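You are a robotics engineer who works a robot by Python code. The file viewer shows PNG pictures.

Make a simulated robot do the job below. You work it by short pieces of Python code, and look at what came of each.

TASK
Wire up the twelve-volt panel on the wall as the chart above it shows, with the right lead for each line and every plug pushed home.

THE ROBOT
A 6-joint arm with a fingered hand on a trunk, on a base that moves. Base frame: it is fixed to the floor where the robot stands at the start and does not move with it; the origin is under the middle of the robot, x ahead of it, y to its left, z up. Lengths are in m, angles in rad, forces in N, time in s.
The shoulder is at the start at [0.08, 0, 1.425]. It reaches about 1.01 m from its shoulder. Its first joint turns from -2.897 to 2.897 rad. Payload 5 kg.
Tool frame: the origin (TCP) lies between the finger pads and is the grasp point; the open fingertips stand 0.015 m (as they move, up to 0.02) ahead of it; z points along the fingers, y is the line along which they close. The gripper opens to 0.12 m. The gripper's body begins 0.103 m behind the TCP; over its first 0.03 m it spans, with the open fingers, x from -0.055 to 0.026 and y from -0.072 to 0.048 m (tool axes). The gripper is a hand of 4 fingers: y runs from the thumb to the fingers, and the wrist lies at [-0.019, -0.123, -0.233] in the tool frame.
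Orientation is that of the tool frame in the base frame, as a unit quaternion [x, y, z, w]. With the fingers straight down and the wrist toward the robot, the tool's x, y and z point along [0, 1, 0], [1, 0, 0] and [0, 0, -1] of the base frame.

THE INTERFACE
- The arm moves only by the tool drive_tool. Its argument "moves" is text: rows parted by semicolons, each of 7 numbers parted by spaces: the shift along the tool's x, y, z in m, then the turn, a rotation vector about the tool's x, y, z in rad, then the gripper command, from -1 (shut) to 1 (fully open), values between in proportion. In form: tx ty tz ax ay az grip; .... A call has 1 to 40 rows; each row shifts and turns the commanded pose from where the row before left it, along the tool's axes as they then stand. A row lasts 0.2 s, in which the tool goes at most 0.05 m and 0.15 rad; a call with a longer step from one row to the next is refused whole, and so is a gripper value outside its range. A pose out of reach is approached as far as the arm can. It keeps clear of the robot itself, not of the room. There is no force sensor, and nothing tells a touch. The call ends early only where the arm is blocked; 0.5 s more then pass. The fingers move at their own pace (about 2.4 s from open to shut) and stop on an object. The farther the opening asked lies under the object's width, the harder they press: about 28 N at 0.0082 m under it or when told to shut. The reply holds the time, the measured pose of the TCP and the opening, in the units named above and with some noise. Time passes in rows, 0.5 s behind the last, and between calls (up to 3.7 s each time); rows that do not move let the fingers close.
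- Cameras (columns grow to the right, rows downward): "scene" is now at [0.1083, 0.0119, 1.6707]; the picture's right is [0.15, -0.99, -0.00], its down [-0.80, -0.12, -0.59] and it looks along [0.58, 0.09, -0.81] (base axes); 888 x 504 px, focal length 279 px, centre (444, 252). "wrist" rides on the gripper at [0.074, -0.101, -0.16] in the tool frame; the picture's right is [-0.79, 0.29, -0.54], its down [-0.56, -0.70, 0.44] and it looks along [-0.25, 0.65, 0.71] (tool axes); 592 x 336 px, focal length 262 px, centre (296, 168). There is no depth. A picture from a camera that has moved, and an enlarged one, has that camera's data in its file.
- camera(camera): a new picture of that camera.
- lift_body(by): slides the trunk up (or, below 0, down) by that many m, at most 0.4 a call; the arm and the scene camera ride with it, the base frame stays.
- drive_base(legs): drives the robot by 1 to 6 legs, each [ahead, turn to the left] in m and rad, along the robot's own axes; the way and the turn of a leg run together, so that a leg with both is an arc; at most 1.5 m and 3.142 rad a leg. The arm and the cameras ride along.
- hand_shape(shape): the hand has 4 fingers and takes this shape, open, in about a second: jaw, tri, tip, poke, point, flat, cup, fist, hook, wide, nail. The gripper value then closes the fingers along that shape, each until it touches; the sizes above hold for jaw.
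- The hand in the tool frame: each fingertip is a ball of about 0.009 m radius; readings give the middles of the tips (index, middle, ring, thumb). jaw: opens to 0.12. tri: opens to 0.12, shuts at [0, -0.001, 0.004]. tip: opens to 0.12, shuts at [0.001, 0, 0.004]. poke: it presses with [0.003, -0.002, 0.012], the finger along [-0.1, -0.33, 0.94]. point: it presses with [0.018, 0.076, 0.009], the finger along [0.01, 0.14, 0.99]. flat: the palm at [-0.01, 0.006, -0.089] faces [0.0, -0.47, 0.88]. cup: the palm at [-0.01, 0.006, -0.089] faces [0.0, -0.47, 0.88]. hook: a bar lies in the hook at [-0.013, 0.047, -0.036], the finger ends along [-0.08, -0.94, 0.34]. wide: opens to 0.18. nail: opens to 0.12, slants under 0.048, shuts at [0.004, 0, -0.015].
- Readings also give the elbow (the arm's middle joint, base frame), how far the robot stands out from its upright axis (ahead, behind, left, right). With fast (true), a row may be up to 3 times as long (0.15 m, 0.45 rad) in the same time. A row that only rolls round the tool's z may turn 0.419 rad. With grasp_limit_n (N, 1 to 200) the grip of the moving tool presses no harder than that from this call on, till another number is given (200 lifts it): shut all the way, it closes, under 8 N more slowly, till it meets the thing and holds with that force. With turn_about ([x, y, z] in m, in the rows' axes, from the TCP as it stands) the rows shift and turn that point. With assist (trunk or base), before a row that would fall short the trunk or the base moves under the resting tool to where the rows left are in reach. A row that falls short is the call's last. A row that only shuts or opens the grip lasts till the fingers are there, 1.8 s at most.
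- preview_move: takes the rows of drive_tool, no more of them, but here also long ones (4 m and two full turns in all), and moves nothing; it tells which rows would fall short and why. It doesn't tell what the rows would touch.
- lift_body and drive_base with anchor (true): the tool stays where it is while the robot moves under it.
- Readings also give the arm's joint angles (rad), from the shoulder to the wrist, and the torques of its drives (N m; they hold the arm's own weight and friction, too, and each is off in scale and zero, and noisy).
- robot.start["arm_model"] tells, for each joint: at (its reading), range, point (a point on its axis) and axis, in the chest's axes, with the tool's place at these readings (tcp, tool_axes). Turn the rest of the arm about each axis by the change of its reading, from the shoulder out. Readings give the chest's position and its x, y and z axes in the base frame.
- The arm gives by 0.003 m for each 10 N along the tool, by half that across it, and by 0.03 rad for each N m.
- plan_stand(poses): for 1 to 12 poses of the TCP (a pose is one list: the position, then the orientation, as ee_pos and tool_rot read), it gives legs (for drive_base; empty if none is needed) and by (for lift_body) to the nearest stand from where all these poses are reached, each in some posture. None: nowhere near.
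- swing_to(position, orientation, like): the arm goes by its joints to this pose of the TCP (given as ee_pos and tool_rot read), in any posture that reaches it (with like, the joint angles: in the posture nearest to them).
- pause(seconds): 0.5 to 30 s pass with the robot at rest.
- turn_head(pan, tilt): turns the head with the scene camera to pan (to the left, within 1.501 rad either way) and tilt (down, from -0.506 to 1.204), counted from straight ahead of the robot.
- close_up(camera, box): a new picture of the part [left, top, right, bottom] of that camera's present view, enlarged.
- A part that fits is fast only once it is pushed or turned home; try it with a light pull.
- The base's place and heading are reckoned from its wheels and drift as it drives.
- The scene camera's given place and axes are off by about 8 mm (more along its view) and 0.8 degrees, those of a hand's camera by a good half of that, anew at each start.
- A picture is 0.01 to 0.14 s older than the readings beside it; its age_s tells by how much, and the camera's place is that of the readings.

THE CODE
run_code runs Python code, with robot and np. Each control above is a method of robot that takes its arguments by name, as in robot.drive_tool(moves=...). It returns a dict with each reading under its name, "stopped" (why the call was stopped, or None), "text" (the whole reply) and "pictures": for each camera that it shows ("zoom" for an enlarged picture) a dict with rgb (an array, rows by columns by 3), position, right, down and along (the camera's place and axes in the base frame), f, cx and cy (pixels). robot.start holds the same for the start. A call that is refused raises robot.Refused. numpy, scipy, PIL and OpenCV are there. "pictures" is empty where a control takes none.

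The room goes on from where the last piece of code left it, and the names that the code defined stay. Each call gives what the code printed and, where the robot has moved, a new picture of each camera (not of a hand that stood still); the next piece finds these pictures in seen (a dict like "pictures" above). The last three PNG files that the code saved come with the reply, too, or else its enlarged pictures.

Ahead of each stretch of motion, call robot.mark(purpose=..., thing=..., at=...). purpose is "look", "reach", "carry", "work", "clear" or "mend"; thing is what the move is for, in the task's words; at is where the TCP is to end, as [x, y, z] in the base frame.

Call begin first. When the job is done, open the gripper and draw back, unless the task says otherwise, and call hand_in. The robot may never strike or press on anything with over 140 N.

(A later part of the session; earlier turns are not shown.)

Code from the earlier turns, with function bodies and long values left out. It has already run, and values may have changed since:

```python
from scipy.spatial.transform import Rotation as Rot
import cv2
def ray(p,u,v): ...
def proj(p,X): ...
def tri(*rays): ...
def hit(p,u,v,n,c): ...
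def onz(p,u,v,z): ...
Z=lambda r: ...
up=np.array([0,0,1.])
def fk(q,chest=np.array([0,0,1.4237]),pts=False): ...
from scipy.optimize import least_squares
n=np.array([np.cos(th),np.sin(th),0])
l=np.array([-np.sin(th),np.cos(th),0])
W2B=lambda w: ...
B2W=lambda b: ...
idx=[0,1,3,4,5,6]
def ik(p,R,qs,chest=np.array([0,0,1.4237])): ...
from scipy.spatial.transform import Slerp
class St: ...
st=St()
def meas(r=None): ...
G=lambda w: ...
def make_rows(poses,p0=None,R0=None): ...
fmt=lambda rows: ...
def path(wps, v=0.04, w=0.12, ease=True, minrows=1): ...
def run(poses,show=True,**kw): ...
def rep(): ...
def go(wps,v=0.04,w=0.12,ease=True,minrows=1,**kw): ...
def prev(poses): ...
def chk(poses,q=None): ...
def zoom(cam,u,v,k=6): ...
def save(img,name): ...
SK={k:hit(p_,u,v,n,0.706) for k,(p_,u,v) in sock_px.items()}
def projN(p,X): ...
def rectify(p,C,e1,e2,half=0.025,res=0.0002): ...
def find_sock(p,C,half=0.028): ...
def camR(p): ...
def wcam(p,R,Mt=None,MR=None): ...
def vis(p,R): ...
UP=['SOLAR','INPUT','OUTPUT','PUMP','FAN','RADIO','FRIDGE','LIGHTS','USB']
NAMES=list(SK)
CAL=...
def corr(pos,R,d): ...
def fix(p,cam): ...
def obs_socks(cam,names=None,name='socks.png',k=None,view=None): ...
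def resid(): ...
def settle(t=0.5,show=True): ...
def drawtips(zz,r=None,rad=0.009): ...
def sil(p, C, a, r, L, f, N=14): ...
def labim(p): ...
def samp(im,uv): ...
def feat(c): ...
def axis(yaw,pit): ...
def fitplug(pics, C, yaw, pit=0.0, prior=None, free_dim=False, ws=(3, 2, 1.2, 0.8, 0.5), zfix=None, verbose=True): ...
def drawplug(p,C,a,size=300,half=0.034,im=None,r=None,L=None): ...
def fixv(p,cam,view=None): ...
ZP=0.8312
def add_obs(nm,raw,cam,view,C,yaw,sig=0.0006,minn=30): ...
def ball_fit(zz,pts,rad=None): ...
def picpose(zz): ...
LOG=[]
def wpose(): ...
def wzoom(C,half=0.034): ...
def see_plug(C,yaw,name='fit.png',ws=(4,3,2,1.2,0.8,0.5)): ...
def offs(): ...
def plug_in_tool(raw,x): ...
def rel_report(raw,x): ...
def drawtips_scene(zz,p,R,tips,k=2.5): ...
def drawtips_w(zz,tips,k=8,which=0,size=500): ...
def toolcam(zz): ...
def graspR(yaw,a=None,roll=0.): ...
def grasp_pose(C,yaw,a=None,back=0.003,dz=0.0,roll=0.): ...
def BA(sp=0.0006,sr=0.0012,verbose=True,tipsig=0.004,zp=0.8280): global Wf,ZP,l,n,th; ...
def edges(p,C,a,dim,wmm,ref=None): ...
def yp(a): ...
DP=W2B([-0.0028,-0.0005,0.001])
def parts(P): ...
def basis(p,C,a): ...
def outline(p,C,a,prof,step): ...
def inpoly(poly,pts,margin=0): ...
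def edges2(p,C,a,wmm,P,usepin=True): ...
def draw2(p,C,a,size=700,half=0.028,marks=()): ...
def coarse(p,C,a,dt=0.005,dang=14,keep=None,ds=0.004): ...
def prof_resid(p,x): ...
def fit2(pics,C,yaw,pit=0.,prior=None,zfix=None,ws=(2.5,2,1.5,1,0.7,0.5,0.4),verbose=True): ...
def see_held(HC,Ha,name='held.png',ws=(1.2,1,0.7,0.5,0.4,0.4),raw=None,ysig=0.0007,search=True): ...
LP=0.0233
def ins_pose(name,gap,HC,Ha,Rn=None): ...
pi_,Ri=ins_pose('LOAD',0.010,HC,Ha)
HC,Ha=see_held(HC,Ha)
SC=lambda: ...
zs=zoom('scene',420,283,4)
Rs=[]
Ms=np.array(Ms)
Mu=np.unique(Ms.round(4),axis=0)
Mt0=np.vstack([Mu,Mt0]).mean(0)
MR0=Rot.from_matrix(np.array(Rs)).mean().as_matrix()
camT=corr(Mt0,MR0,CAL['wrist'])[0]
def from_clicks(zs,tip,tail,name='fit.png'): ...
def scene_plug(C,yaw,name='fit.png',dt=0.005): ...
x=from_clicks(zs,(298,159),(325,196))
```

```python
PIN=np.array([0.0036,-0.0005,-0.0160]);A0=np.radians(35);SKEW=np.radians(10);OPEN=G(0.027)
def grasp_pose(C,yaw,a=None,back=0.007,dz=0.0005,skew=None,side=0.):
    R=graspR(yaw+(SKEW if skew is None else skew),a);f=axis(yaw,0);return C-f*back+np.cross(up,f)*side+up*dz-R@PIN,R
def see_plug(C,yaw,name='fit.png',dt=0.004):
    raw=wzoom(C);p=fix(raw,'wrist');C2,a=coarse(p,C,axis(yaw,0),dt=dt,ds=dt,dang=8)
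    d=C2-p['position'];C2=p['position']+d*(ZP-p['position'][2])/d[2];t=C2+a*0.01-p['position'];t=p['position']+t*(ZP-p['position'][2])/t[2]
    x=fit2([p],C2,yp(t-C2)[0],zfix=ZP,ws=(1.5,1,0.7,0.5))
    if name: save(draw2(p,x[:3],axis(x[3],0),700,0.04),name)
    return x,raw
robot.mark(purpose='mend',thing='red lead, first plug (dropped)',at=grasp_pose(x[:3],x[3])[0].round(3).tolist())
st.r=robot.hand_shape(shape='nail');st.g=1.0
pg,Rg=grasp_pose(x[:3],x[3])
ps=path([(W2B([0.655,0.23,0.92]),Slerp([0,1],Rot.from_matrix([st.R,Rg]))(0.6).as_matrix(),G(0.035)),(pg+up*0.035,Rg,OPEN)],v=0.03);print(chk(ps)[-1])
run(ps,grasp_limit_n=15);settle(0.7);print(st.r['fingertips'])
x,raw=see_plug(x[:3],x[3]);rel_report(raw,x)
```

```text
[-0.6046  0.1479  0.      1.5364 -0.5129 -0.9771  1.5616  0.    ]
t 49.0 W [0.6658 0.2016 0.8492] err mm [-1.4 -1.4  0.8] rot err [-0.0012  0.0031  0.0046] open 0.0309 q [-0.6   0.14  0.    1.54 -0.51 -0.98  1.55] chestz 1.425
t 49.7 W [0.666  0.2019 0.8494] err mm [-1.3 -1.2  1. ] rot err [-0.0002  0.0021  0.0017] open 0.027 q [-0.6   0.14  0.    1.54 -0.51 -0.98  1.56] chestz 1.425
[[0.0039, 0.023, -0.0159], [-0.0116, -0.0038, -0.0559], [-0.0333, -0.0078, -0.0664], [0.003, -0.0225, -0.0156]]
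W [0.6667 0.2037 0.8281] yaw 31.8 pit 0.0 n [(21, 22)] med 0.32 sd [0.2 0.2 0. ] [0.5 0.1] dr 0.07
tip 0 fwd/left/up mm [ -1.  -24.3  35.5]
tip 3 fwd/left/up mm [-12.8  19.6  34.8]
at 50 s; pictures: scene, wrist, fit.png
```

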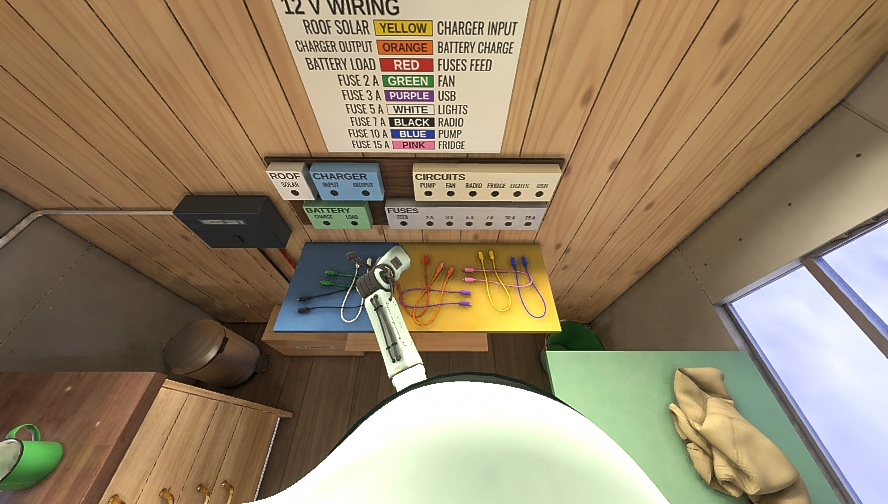

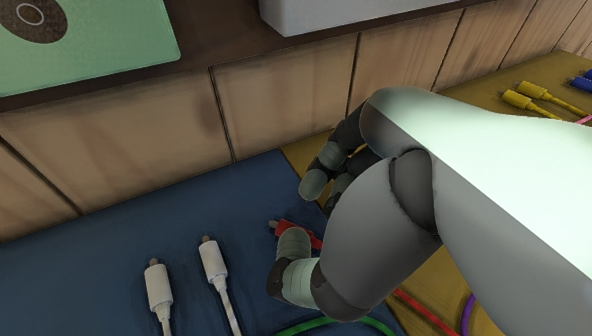

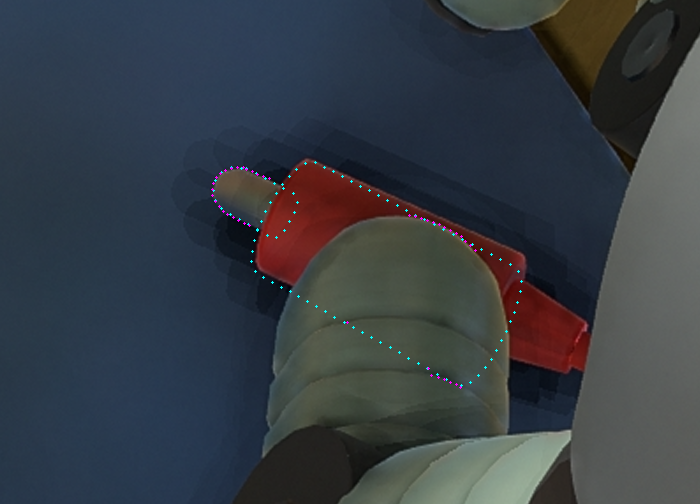

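```python
x[3]=np.radians(35.5);x[:3]=W2B([0.6672,0.2036,ZP])
pg,Rg=grasp_pose(x[:3],x[3])
go([(pg+up*0.014,Rg,OPEN),(pg,Rg,OPEN)],v=0.014)
print(st.r['joint torques'],st.r['fingertips'])
x,raw=see_plug(x[:3],x[3]);rel_report(raw,x);HC0,Ha0=plug_in_tool(raw,x);print(HC0,Ha0)
run([(st.p,st.R,-1.0)],grasp_limit_n=6);print(st.r['fingertips'])
za=zoom('wrist',295,215,6)
go([(st.p+up*0.024,st.R,-1)],v=0.008,ease=False);print(st.r['fingertips'])
zb=zoom('wrist',295,215,6)
save(np.vstack([za['rgb'],zb['rgb']]),'a.png')
```

```text
t 50.7 W [0.6647 0.2038 0.8169] err mm [-1.6  0.2  3.5] rot err [-0.0058 -0.0012  0.0061] open 0.0268 q [-0.61  0.15  0.    1.44 -0.56 -0.91  1.64] chestz 1.4258
[-2.7, 14.56, -1.21, 9.67, -0.35, 0.33, -0.09] [[0.0037, 0.023, -0.0136], [-0.0124, -0.0043, -0.0557], [-0.0336, -0.0093, -0.0657], [0.0025, -0.0241, -0.0156]]
W [0.6684 0.203  0.8281] yaw 35.3 pit -0.0 n [(91, 21)] med 0.24 sd [0.1 0.1 0. ] [0.3 0.1] dr 0.12
tip 0 fwd/left/up mm [ -3.2 -20.4   4.2]
tip 3 fwd/left/up mm [-13.7  25.5   4.8]
[ 0.007   0.0034 -0.0064] [0.807  0.1791 0.5628]
t 52.5 W [0.6663 0.2015 0.8166] err mm [ 0.1 -2.2  3.2] rot err [-0.0073 -0.001   0.003 ] open 0.0068 q [-0.61  0.15  0.    1.44 -0.56 -0.91  1.63] chestz 1.4252
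[[0.0053, 0.0111, -0.0157], [-0.0106, -0.0042, -0.0622], [-0.0328, -0.0087, -0.071], [0.0018, -0.0157, -0.0168]]
t 53.8 W [0.6665 0.2034 0.8364] err mm [ 0.3 -0.2 -1. ] rot err [0.0001 0.0028 0.0045] open 0.0054 q [-0.61  0.14  0.    1.51 -0.53 -0.96  1.59] chestz 1.4252
[[0.0054, 0.0116, -0.0139], [-0.0112, -0.0037, -0.0643], [-0.0325, -0.0072, -0.0727], [0.0013, -0.0169, -0.0162]]
at 54 s; pictures: scene, wrist, fit.png, a.png
```

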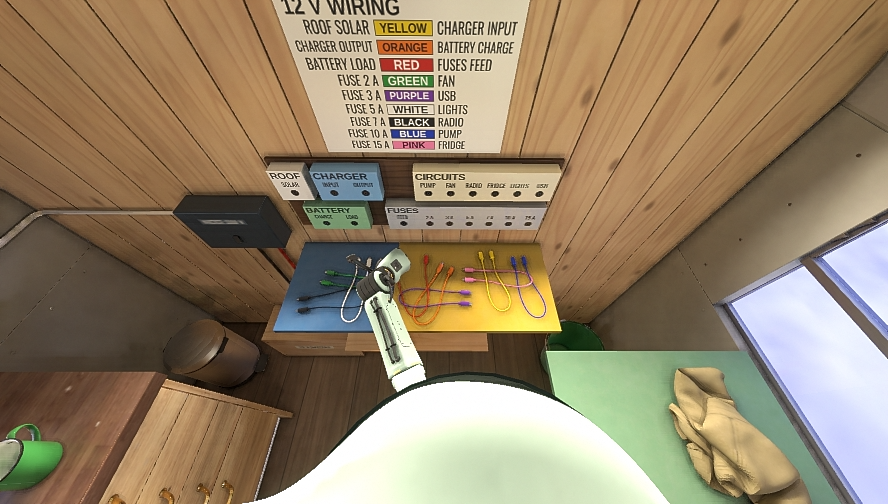

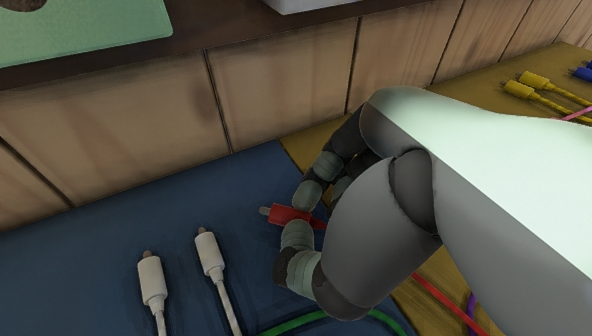

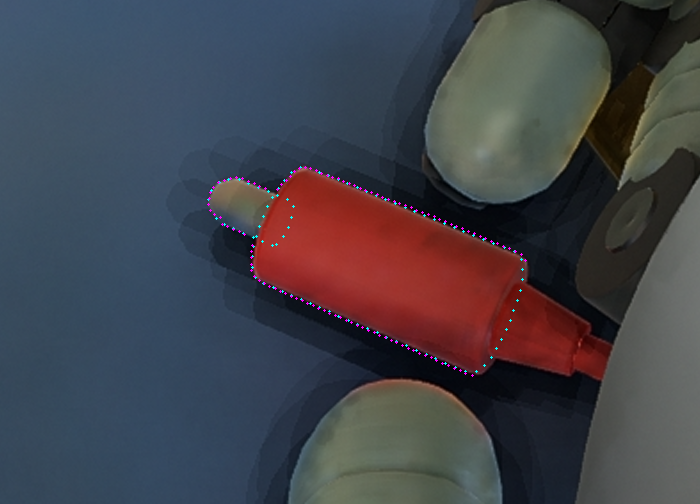

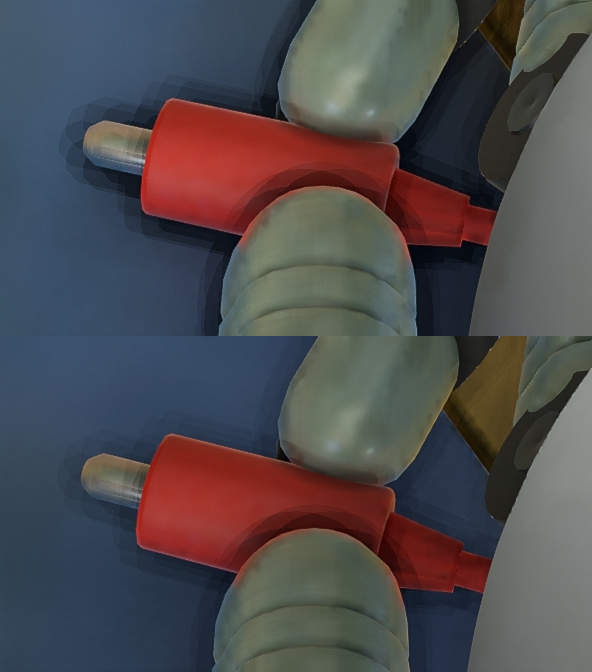

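```python
YM=-0.0017
def see_held(HC,Ha,name='held.png',ws=(1.2,1,0.7,0.5,0.4,0.4),raw=None,ysig=0.0008,search=True):
    if raw is None:
        q=toolcam(dict(f=261.6,cx=296.,cy=168.));raw=zoom('wrist',*proj(q,HC+Ha*0.004),6)
    p=fix(raw,'wrist');p['front']=True;P,R=picpose(raw);ft=np.array(st.r['fingertips']);ym=(ft[0,1]-0.0087+ft[3,1]+0.0107)/2
    C,a=P+R@HC,R@Ha;sd_=np.sign(basis(p,C,a)[2]@R[:,1]);sp=float((PIN-HC)@Ha)
    p['keep']=lambda m,uv:~((m[:,2]*sd_<0.0)&(np.abs(m[:,0]-sp)<0.0125))&~((m[:,2]*sd_>0)&(np.abs(m[:,0]-sp)<0.004)&(m[:,0]>-0.013))
    if search: C,a=coarse(p,C,a,keep=p['keep'])
    def prior(C,a):
        h=R.T@(C-P);b=R.T@a;s=(PIN-h)@b
        return [((h+b*s)[1]-YM)/ysig]
    x=fit2([p],C,*yp(a),ws=ws,prior=prior)
    HC,Ha=plug_in_tool(raw,x)
    print('HC',(HC*1000).round(1),'tilt %.1f skew %.1f'%(np.degrees(np.arctan2(Ha[2],Ha[0])),np.degrees(np.arcsin(Ha[1]))),'pin',((HC+Ha*LP)*1000).round(1),'ym %.1f'%(ym*1000),'cam clear %.0f'%(-((camT-HC)@Ha-0.014+0.013)*1000))
    if name: save(draw2(p,x[:3],axis(x[3],x[4]),800),name)
    return HC,Ha
H_NOM=(np.array([0.007,-0.002,-0.0065]),np.array([0.835,-0.03,0.55])/np.linalg.norm([0.835,-0.03,0.55]))
see_held(*H_NOM,None,raw=za);see_held(*H_NOM,None,raw=zb);see_held(*H_NOM,None,raw=zb,ysig=0.01)
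HC,Ha=see_held(*H_NOM)
```

```text
W [0.6648 0.2062 0.8267] yaw 48.0 pit 0.1 n [(55, 24)] med 0.25 sd [0.5 0.1 0.7] [0.8 1.2] dr 0.08
HC [ 7.1 -2.7 -6.8] tilt 34.5 skew -2.2 pin [26.2 -3.5  6.3] ym -1.6 cam clear 31
W [0.6654 0.2072 0.8446] yaw 46.3 pit 2.2 n [(52, 24)] med 0.18 sd [0.8 0.1 1.2] [0.8 1.3] dr 0.07
HC [ 6.6 -2.  -4.7] tilt 32.6 skew -0.6 pin [26.2 -2.3  7.9] ym -1.6 cam clear 29
W [0.663  0.2078 0.8485] yaw 45.5 pit 0.5 n [(53, 24)] med 0.17 sd [0.5 0.1 0.7] [0.8 1.2] dr -0.07
HC [ 7.8 -4.2 -8.5] tilt 34.4 skew 0.2 pin [27.  -4.2  4.6] ym -1.6 cam clear 34
W [0.6654 0.2072 0.8447] yaw 46.2 pit 2.3 n [(52, 24)] med 0.23 sd [0.8 0.1 1.2] [0.8 1.3] dr 0.07
HC [ 6.6 -2.  -4.7] tilt 32.6 skew -0.6 pin [26.3 -2.3  7.9] ym -1.6 cam clear 29
at 54 s; pictures: held.png
```

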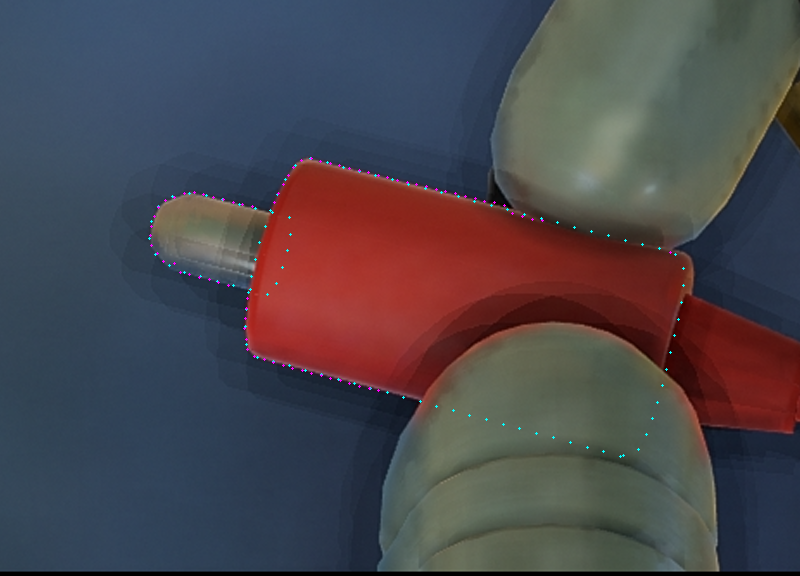

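```python
YM=-0.003
robot.mark(purpose='carry',thing='red lead to BATTERY LOAD',at=ins_pose('LOAD',-0.0092,HC,Ha)[0].round(3).tolist())
pi_,Ri=ins_pose('LOAD',0.010,HC,Ha)
pm=st.p+up*0.04+l*0.02-n*0.006
go([(pm,Slerp([0,1],Rot.from_matrix([st.R,Ri]))(0.3).as_matrix(),-1)],v=0.015,grasp_limit_n=12);print(st.r['fingertips'])
HC,Ha=see_held(HC,Ha)
```

```text
t 55.1 W [0.6593 0.2233 0.8778] err mm [-0.9 -0.4  0.4] rot err [ 0.004  -0.0054  0.0023] open 0.005 q [-0.74  0.22  0.    1.52 -0.7  -1.26  1.87] chestz 1.4252
[[0.0047, 0.0105, -0.0138], [-0.0107, -0.0029, -0.0687], [-0.0331, -0.0054, -0.0781], [0.0022, -0.016, -0.0176]]
W [0.6579 0.2287 0.8865] yaw 34.7 pit 2.0 n [(55, 24)] med 0.17 sd [0.4 0.2 0.6] [0.8 1.2] dr -0.09
HC [ 7.2 -3.5 -7.2] tilt 32.6 skew -2.9 pin [26.8 -4.7  5.4] ym -1.7 cam clear 24
at 55 s; pictures: scene, wrist, held.png
```

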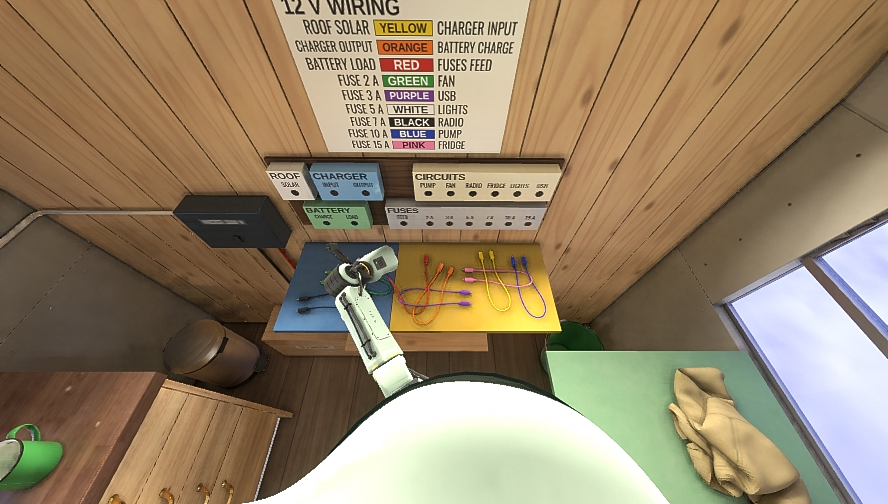

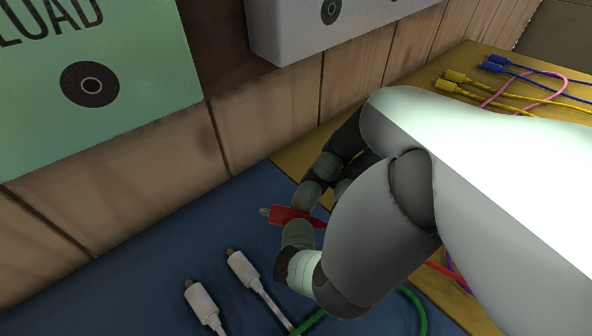

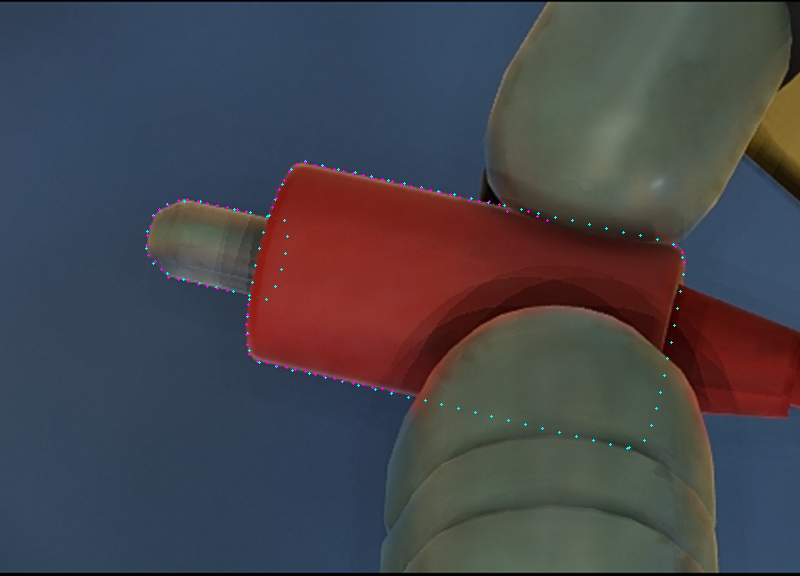

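```python
DONE=set();DIA=0.0218
def refine_view(names,show=True):
    # tool pose from the wrist picture, refined on the sockets in view
    full0=robot.camera(camera='wrist')['pictures']['wrist'];full=fix(full0,'wrist');obs=[]
    for nm in names:
        uv=proj(full,SK[nm]);dz=(SK[nm]-full['position'])@full['along']
        if dz<0.03 or not(8<uv[0]<584 and 8<uv[1]<328): continue
        zz=zoom('wrist',*uv,float(np.clip(336/(0.06*261.6/dz),1.5,6)));q=fix(zz,'wrist');d,im=find_sock(q,SK[nm],0.024)
        if d and d['dev']<0.014:
            rg=np.linalg.norm(d['X']-q['position'])*DIA/(np.mean(d['dia'])*1e-3)
            obs.append((nm,d['xy'],rg))
    P0,R0=full['position'],camR(full)
    def f(x):
        pos,R=corr(P0,R0,x);res=list(x[:3]/0.0009)+list(x[3:]/0.0018)
        for nm,xy,rg in obs:
            d=R.T@(SK[nm]-pos);D=np.linalg.norm(d);res+=list((d[:2]/d[2]-xy)/np.hypot(0.0004,0.0002/d[2]))+[(D-rg)/(0.008*D)]
        return np.array(res)
    s=least_squares(f,np.zeros(6),loss='soft_l1',x_scale=1e-3);pos,R=corr(P0,R0,s.x)
    Rt=R@corr(Mt0,MR0,CAL['wrist'])[1].T;pt=pos-Rt@camT
    if show: print('sockets',[(o[0],round((np.linalg.norm(SK[o[0]]-pos)-o[2])*1000,1)) for o in obs],'shift',(B2W(pos-P0)*1000).round(1),'vs cmd',(B2W(pt-st.p)*1000).round(1))
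    return pt,Rt,obs
def near_names(name,k=4):
    c=[x for x in NAMES if x not in DONE and x!=name and -0.16<B2W(SK[x]-SK[name])[1]<0.12];c.sort(key=lambda x:np.linalg.norm(SK[x]-SK[name]));return [name]+c[:k]
def status(name,HC,Ha,pic='held.png',search=True):
    pt,Rt,obs=refine_view(near_names(name))
    q=toolcam(dict(f=261.6,cx=296.,cy=168.));raw=zoom('wrist',*proj(q,HC+Ha*0.009),6)
    HC,Ha=see_held(HC,Ha,None,raw=raw,search=search)
    pin=pt+Rt@(HC+Ha*LP);e=B2W(pin-SK[name])*1000;y_,p_=yp(Rt@Ha)
    print('PIN vs',name,'fwd/left/up mm',e.round(1),'yaw %.1f pitch %.1f'%(np.degrees(y_),np.degrees(p_)))
    if pic:
        p=toolcam(raw);S=Rt.T@(SK[name]-pt);nn=Rt.T@n
        save(draw2(p,HC,Ha,900,0.036,marks=[S,S-nn*0.005,S-nn*0.01]),pic)
    return HC,Ha,pt,Rt
pi_,Ri=ins_pose('LOAD',0.010,HC,Ha)
go([(W2B([0.66,0.265,0.945]),Slerp([0,1],Rot.from_matrix([st.R,Ri]))(0.8).as_matrix(),-1),(pi_-n*0.012,Ri,-1),(pi_,Ri,-1)],v=0.025)
settle(0.6);print(st.r['fingertips'],st.r['joint torques'])
HC,Ha,pt,Rt=status('LOAD',HC,Ha)
```

```text
t 57.2 W [0.6876 0.2848 0.9771] err mm [-0.8 -0.6  0.9] rot err [0.0005 0.0009 0.0009] open 0.0048 q [-0.89  0.71  0.    1.04 -0.85 -1.81  2.36] chestz 1.4247
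t 57.8 W [0.688  0.285  0.9769] err mm [-0.4 -0.3  0.7] rot err [0.0024 0.0007 0.0015] open 0.0048 q [-0.89  0.71  0.    1.04 -0.85 -1.81  2.36] chestz 1.4247
[[0.0047, 0.0105, -0.0138], [-0.0107, -0.0029, -0.0687], [-0.0335, -0.0048, -0.077], [0.0022, -0.016, -0.0176]] [-2.19, 27.87, -1.52, 12.17, -1.73, -0.03, -0.34]
sockets [('LOAD', np.float64(-0.2)), ('FEED', np.float64(1.4))] shift [-0.  -1.2 -0.5] vs cmd [-1.4 -1.4  0.7]
W [0.6896 0.2884 0.9869] yaw 3.7 pit 6.5 n [(52, 26)] med 0.16 sd [0.2 0.4 0.7] [0.8 1.2] dr -0.14
HC [ 7.3 -3.4 -6.8] tilt 26.1 skew -6.5 pin [28.  -6.1  3.3] ym -1.7 cam clear 0
PIN vs LOAD fwd/left/up mm [-11.5  -0.    3. ] yaw 3.7 pitch 6.5
at 58 s; pictures: scene, wrist, held.png
```

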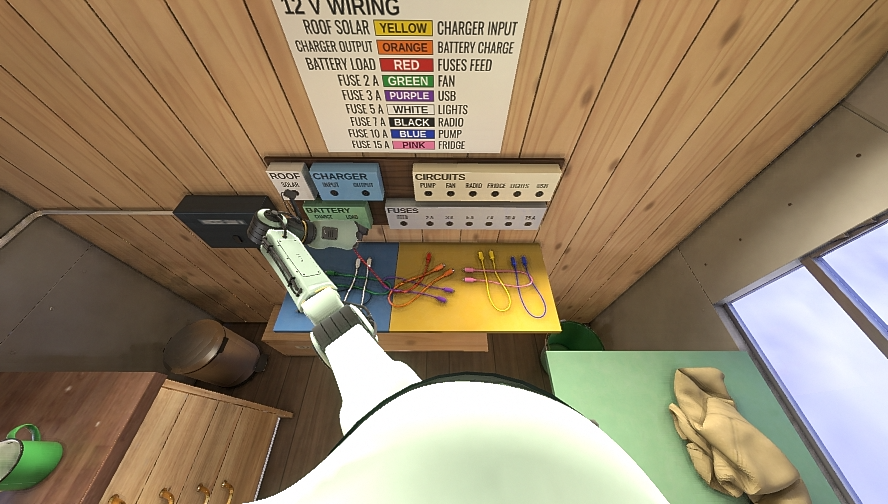

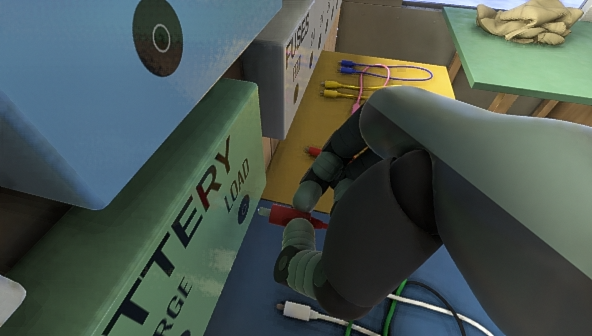

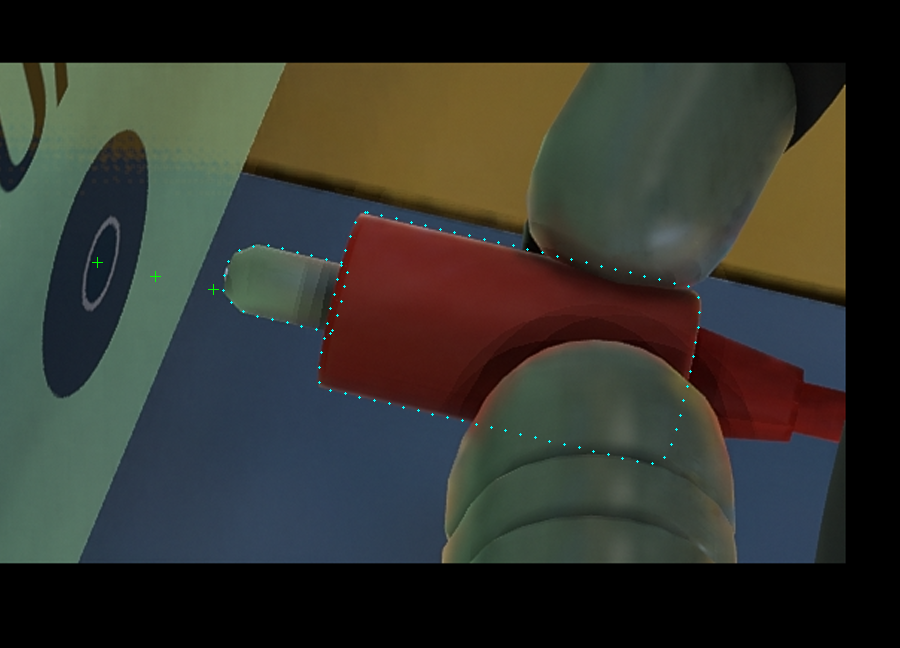

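```python
def aim(name,gap,HC,Ha,pt,Rt,clear=0.010,off=(0,0)):
    a=Rt@Ha;v=np.cross(a,n);ang=np.arccos(np.clip(a@n,-1,1));v/=max(1e-9,np.linalg.norm(v))
    room=0.04 if name in UP else 0.0
    for fr in np.linspace(1,0,21):
        dR=Rot.from_rotvec(v*ang*fr).as_matrix();R=dR@Rt
        if room-((R@(camT-HC))@n-0.014+0.013)>=clear: break
    pd=SK[name]-n*gap+l*off[0]+up*off[1]-R@(HC+Ha*LP)
    print('left over misalignment %.1f deg'%np.degrees(ang*(1-fr)))
    return st.p+(pd-pt),dR@st.R
p1,R1=aim('LOAD',0.003,HC,Ha,pt,Rt)
go([(p1,R1,-1)],v=0.004,w=0.04);settle(0.6);print(st.r['joint torques'])
HC,Ha,pt,Rt=status('LOAD',HC,Ha)
```

```text
left over misalignment 3.0 deg
t 60.1 W [0.6938 0.2859 0.9754] err mm [-2.1 -0.5  0.5] rot err [ 0.0004 -0.0022 -0.0021] open 0.0049 q [-0.87  0.79  0.    0.9  -0.8  -1.83  2.39] chestz 1.4247
t 60.7 W [0.6939 0.286  0.9755] err mm [-2.  -0.5  0.6] rot err [ 0.0004 -0.0022 -0.0021] open 0.0049 q [-0.87  0.79  0.    0.9  -0.8  -1.83  2.39] chestz 1.4247
[-2.41, 28.1, -1.1, 11.38, -1.82, -0.13, -0.28]
sockets [('LOAD', np.float64(0.7)), ('FEED', np.float64(-2.0))] shift [-0.6 -1.1 -1.2] vs cmd [-2.  -1.5  0.1]
W [0.6981 0.2887 0.9854] yaw 0.9 pit 4.7 n [(53, 26)] med 0.19 sd [0.2 0.4 0.7] [0.8 1.2] dr -0.13
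HC [ 7.3 -3.1 -6.5] tilt 24.0 skew -6.0 pin [28.4 -5.6  3. ] ym -1.7 cam clear -5
PIN vs LOAD fwd/left/up mm [-3.5 -0.7 -0.1] yaw 0.9 pitch 4.7
at 61 s; pictures: scene, wrist, held.png
```

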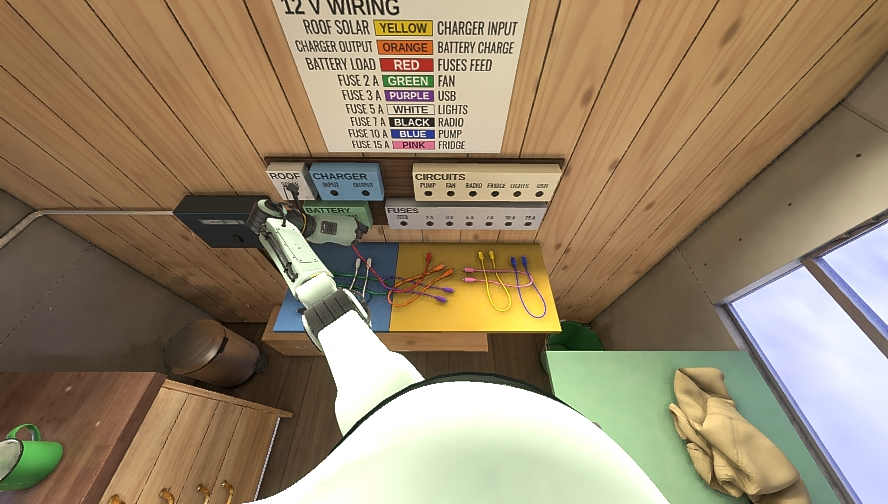

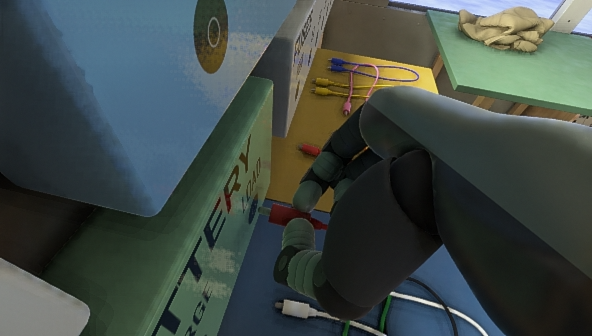

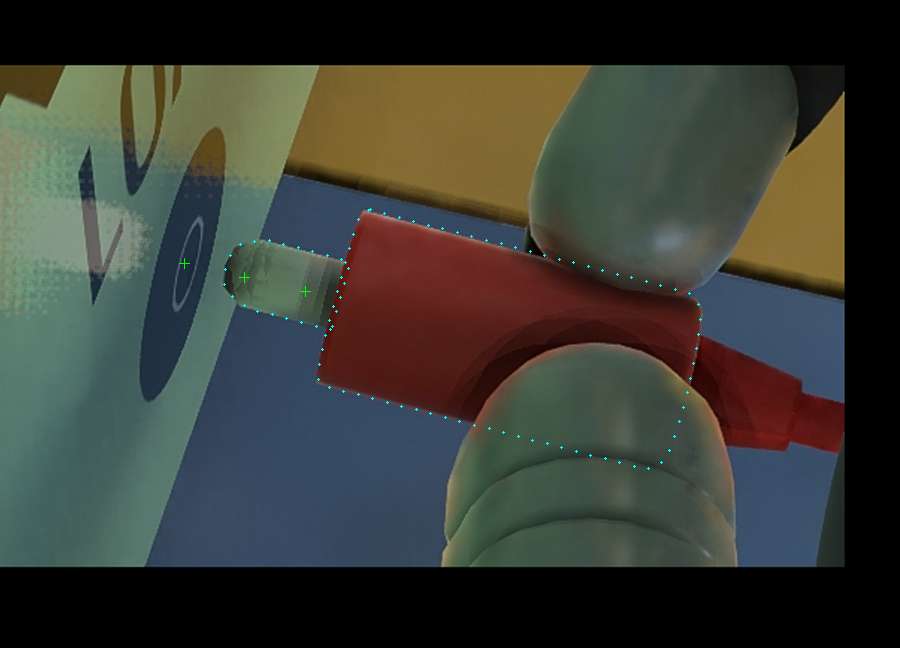

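```python
robot.mark(purpose='work',thing='push red plug home in BATTERY LOAD',at=(st.p+n*0.014).round(3).tolist())
def push(name,HC,Ha,pt,Rt,extra=0.002,enter=0.003,step=0.003):
    pin=pt+Rt@(HC+Ha*LP);sp=float((PIN-HC)@Ha)+0.003;pinch=pt+Rt@(HC+Ha*sp)
    d1=SK[name]+n*enter-pin;d2=SK[name]-n*(0.0141-sp)+n*extra-pinch
    print('d1',(B2W(d1)*1000).round(1),'d2',(B2W(d2)*1000).round(1))
    p0=st.p.copy();return go([(p0+d1,st.R,-1),(p0+d2,st.R,-1)],v=step,ease=False)
push('LOAD',HC,Ha,pt,Rt);settle(0.5);print(st.r['joint torques'],st.r['fingertips'])
q=toolcam(dict(f=261.6,cx=296.,cy=168.));raw=zoom('wrist',*proj(q,HC+Ha*0.009),6);save(cv2.resize(raw['rgb'],None,fx=1.7,fy=1.7,interpolation=cv2.INTER_CUBIC),'a.png')
print(B2W(wpose()[0]))
```

```text
d1 [6.5 0.7 0.1] d2 [14.6  1.1  2.3]
t 62.0 W [0.7053 0.2867 0.9775] err mm [-5.2 -0.8  0.3] rot err [-0.0013 -0.     -0.0026] open 0.0048 q [-0.86  0.84  0.    0.82 -0.8  -1.8   2.4 ] chestz 1.4235
t 62.5 W [0.7053 0.2867 0.9775] err mm [-5.2 -0.8  0.3] rot err [-0.0013 -0.     -0.0026] open 0.0048 q [-0.86  0.84  0.    0.82 -0.8  -1.8   2.4 ] chestz 1.4235
[-0.31, 32.73, -0.98, 13.4, -2.64, 1.37, -0.08] [[0.0045, 0.0106, -0.0137], [-0.011, -0.0036, -0.0697], [-0.0335, -0.0047, -0.0787], [0.0002, -0.015, -0.0169]]
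[0.7035 0.2871 0.9789]
at 63 s; pictures: scene, wrist, a.png
```

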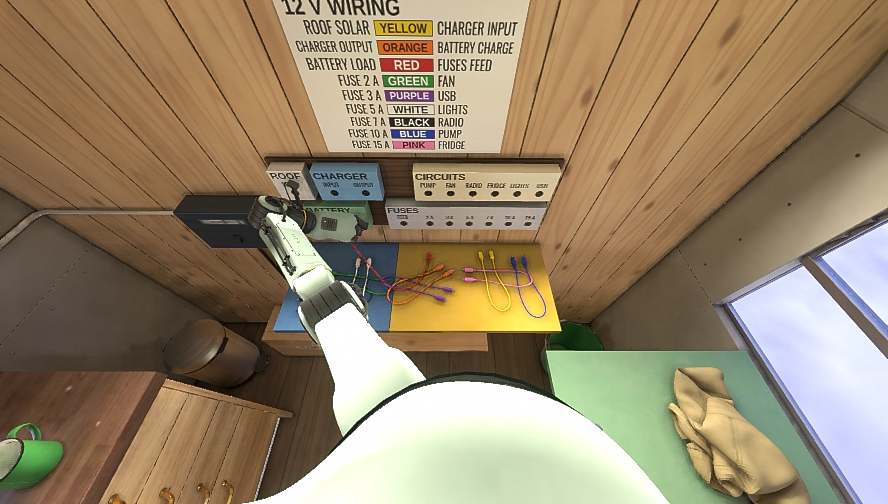

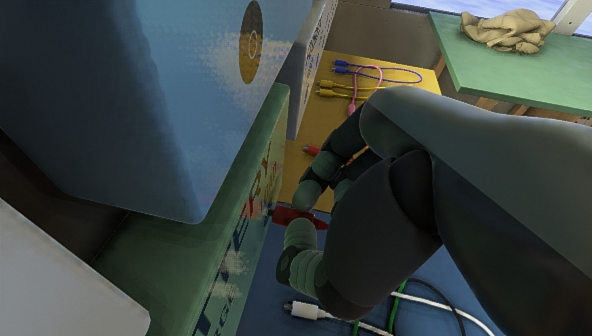

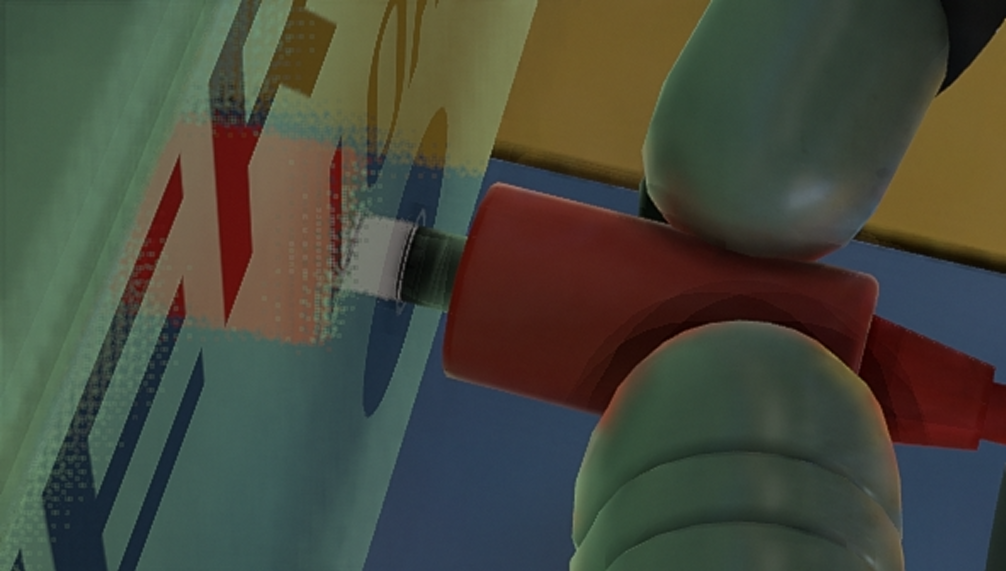

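```python
def Jac(q,ch):
    p,R,P=fk(q,ch,pts=True);J=[]
    for i in idx:
        dq=np.zeros(7);dq[i]=1e-5;J.append((fk(q+dq,ch)[0]-p)/1e-5)
    return np.array(J)
def force(t0,r=None):
    r=r or st.r;J=Jac(np.array(r['joint angles']),np.array(r['chest position']));dt=(np.array(r['joint torques'])-np.array(t0))[idx];w=1/np.array([1,1.2,1,0.5,0.4,0.3])
    return B2W(np.linalg.lstsq(J*w[:,None],dt*w,rcond=None)[0]).round(1)
t0=[-2.41, 28.1, -1.1, 11.38, -1.82, -0.13, -0.28]
print(force(t0));p,R=wpose();print('cam',B2W(p+R@camT))
def peek(name='a.png'):
    q=toolcam(dict(f=261.6,cx=296.,cy=168.));raw=zoom('wrist',*proj(q,HC+Ha*0.009),6);save(cv2.resize(raw['rgb'],None,fx=1.5,fy=1.5,interpolation=cv2.INTER_CUBIC),name);return raw
go([(st.p+n*0.005,st.R,-1)],v=0.003,ease=False);print(force(t0),st.r['fingertips']);peek();p,R=wpose();print('cam',B2W(p+R@camT))
```

```text
[6.9 0.6 2.4]
cam [0.6983 0.388  1.1516]
t 63.3 W [0.7108 0.2882 0.9783] err mm [-4.7  0.7  1.1] rot err [-0.0018  0.     -0.0007] open 0.0051 q [-0.85  0.85  0.    0.79 -0.8  -1.78  2.41] chestz 1.4235
[7.8 0.8 2.9] [[0.0045, 0.0106, -0.0137], [-0.011, -0.0036, -0.0697], [-0.0335, -0.0047, -0.0787], [0.0002, -0.015, -0.0169]]
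cam [0.7049 0.3868 1.1508]
at 64 s; pictures: scene, wrist, a.png
```

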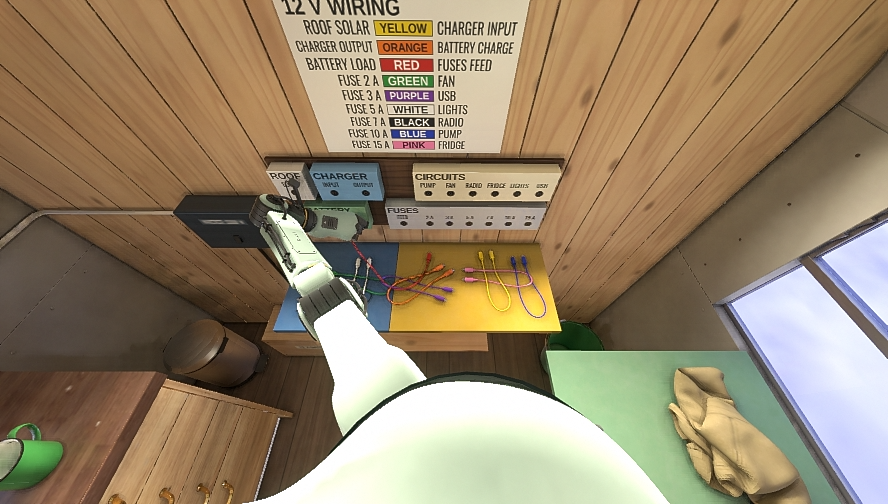

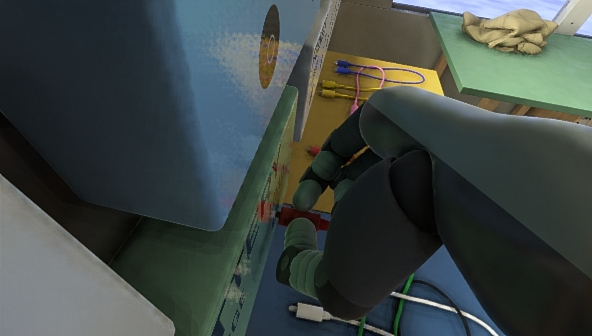

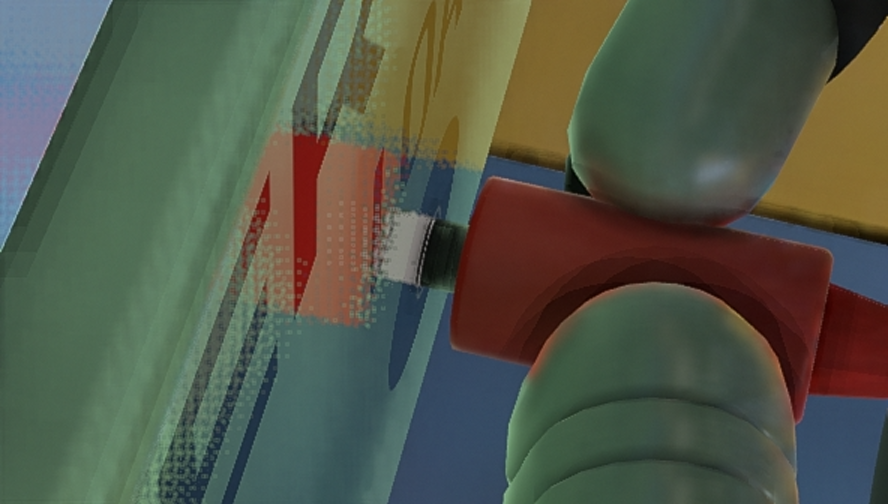

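```python
def about(pt_tool,dR,dp=np.zeros(3)):
    c_=st.p+st.R@pt_tool;R=dR@st.R;return c_-R@pt_tool+dp,R
p1,R1=about(np.array([0.003,-0.003,-0.010]),Rot.from_rotvec(-l*np.radians(3)).as_matrix(),-n*0.003)
print(B2W(p1+R1@camT-st.p-st.R@camT))
go([(p1,R1,-1)],v=0.002,w=0.02,ease=False,minrows=4,grasp_limit_n=28);print(force(t0),st.r['fingertips']);peek('b.png')
go([(p1+n*0.007,R1,-1)],v=0.003,ease=False);print(force(t0),st.r['fingertips']);peek();p,R=wpose();print('cam',B2W(p+R@camT))
```

```text
[-0.0115  0.     -0.0004]
t 64.6 W [0.7114 0.2873 0.9773] err mm [-1.6 -0.2 -0. ] rot err [-0.0001  0.0023  0.0015] open 0.003 q [-0.86  0.82  0.    0.84 -0.82 -1.77  2.43] chestz 1.4239
[ 2.1 -0.8  2.4] [[0.0049, 0.0113, -0.013], [-0.011, -0.0036, -0.0697], [-0.0335, -0.0047, -0.0787], [0.001, -0.0149, -0.0157]]
t 65.6 W [0.7139 0.2876 0.9772] err mm [-6.1  0.1 -0.1] rot err [-0.0012  0.0025  0.0053] open 0.0031 q [-0.86  0.83  0.    0.81 -0.82 -1.75  2.44] chestz 1.4244
[ 9.  -0.8  3.2] [[0.0049, 0.0113, -0.013], [-0.011, -0.0036, -0.0697], [-0.0335, -0.0047, -0.0787], [0.0014, -0.0152, -0.0167]]
cam [0.6992 0.3873 1.1504]
at 66 s; pictures: scene, wrist, b.png, a.png
```

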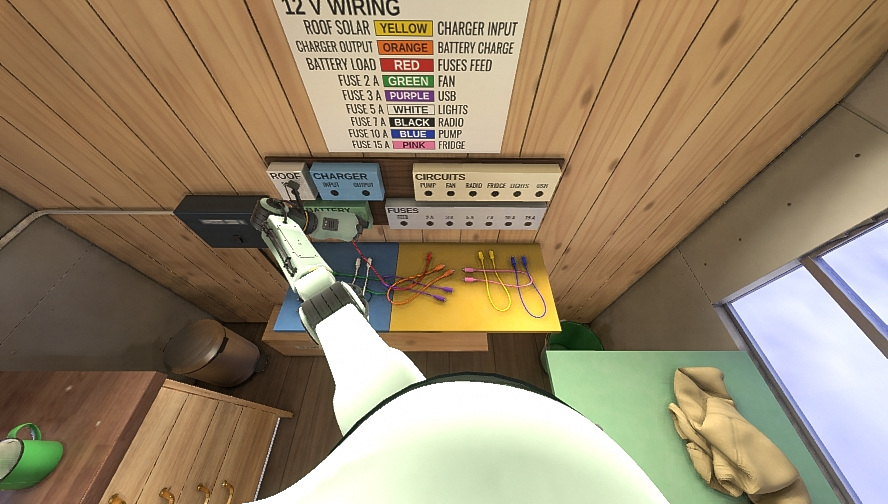

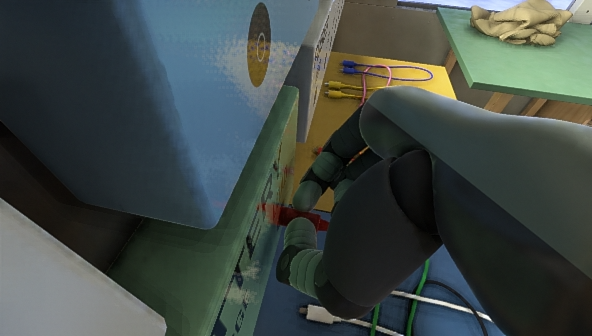

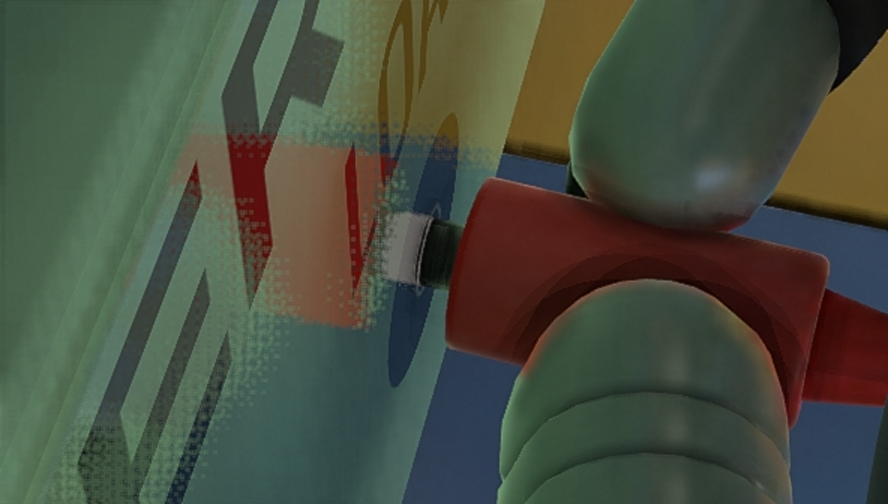

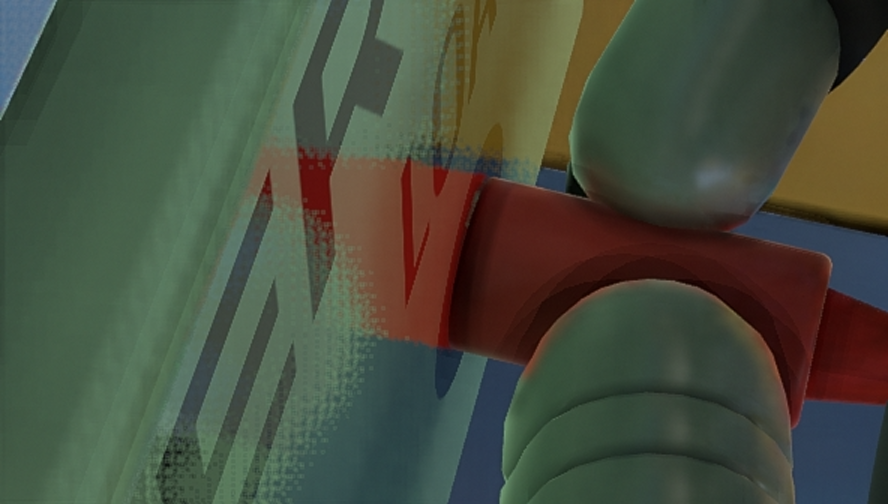

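```python
go([(st.p-n*0.009,st.R,-1)],v=0.004,ease=False);print(force(t0),st.r['fingertips']);peek()
```

```text
t 66.7 W [0.7134 0.2883 0.9775] err mm [2.4 0.8 0.2] rot err [ 0.0004 -0.0002  0.0059] open 0.0022 q [-0.86  0.82  0.    0.85 -0.83 -1.77  2.43] chestz 1.4249
[-6.1 -1.6  3.3] [[0.0045, 0.0102, -0.0135], [-0.011, -0.0036, -0.0697], [-0.0335, -0.0047, -0.0787], [0.002, -0.0142, -0.0164]]
at 67 s; pictures: scene, wrist, a.png
```

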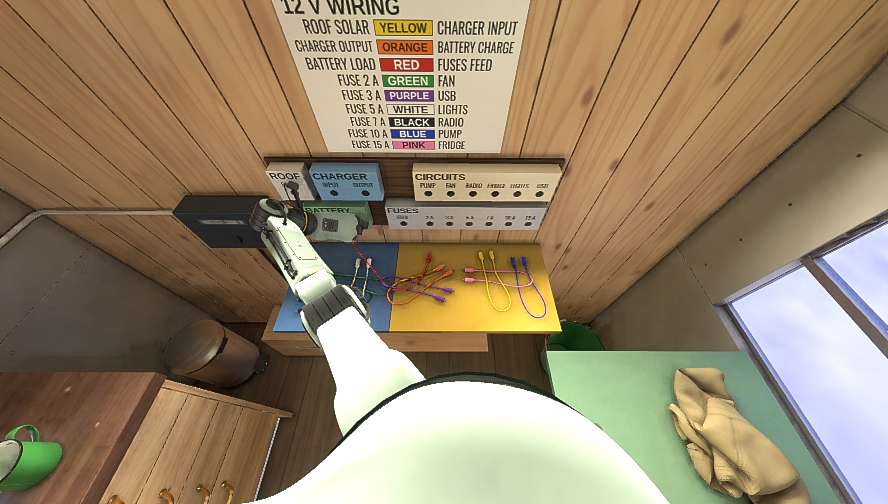

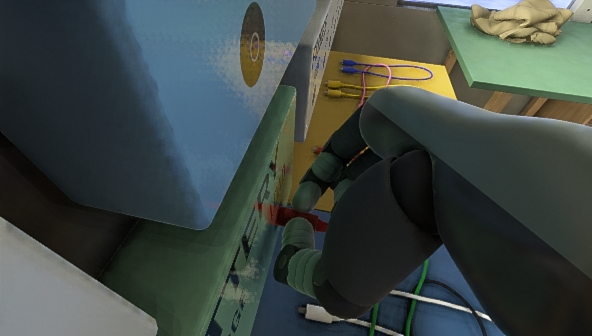

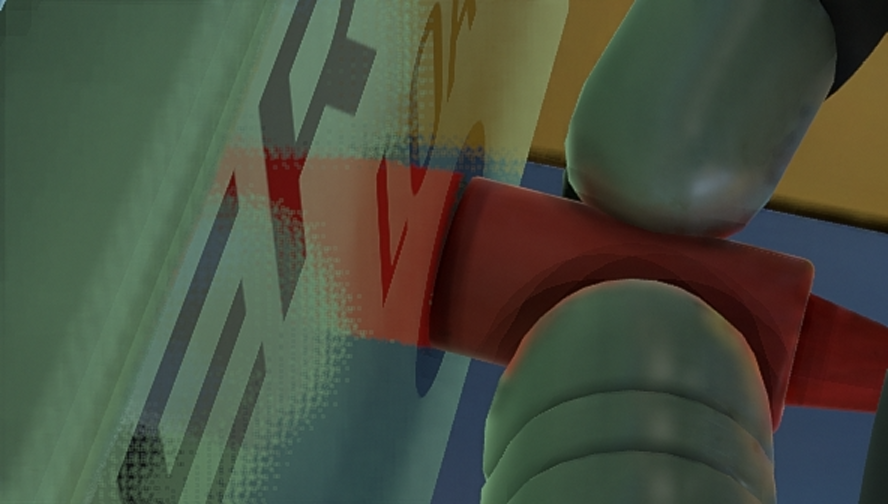

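```python
DONE.add('LOAD')
zs=zoom('scene',405,278,5);save(zs['rgb'],'a.png')
```

```text
at 67 s; pictures: a.png
```

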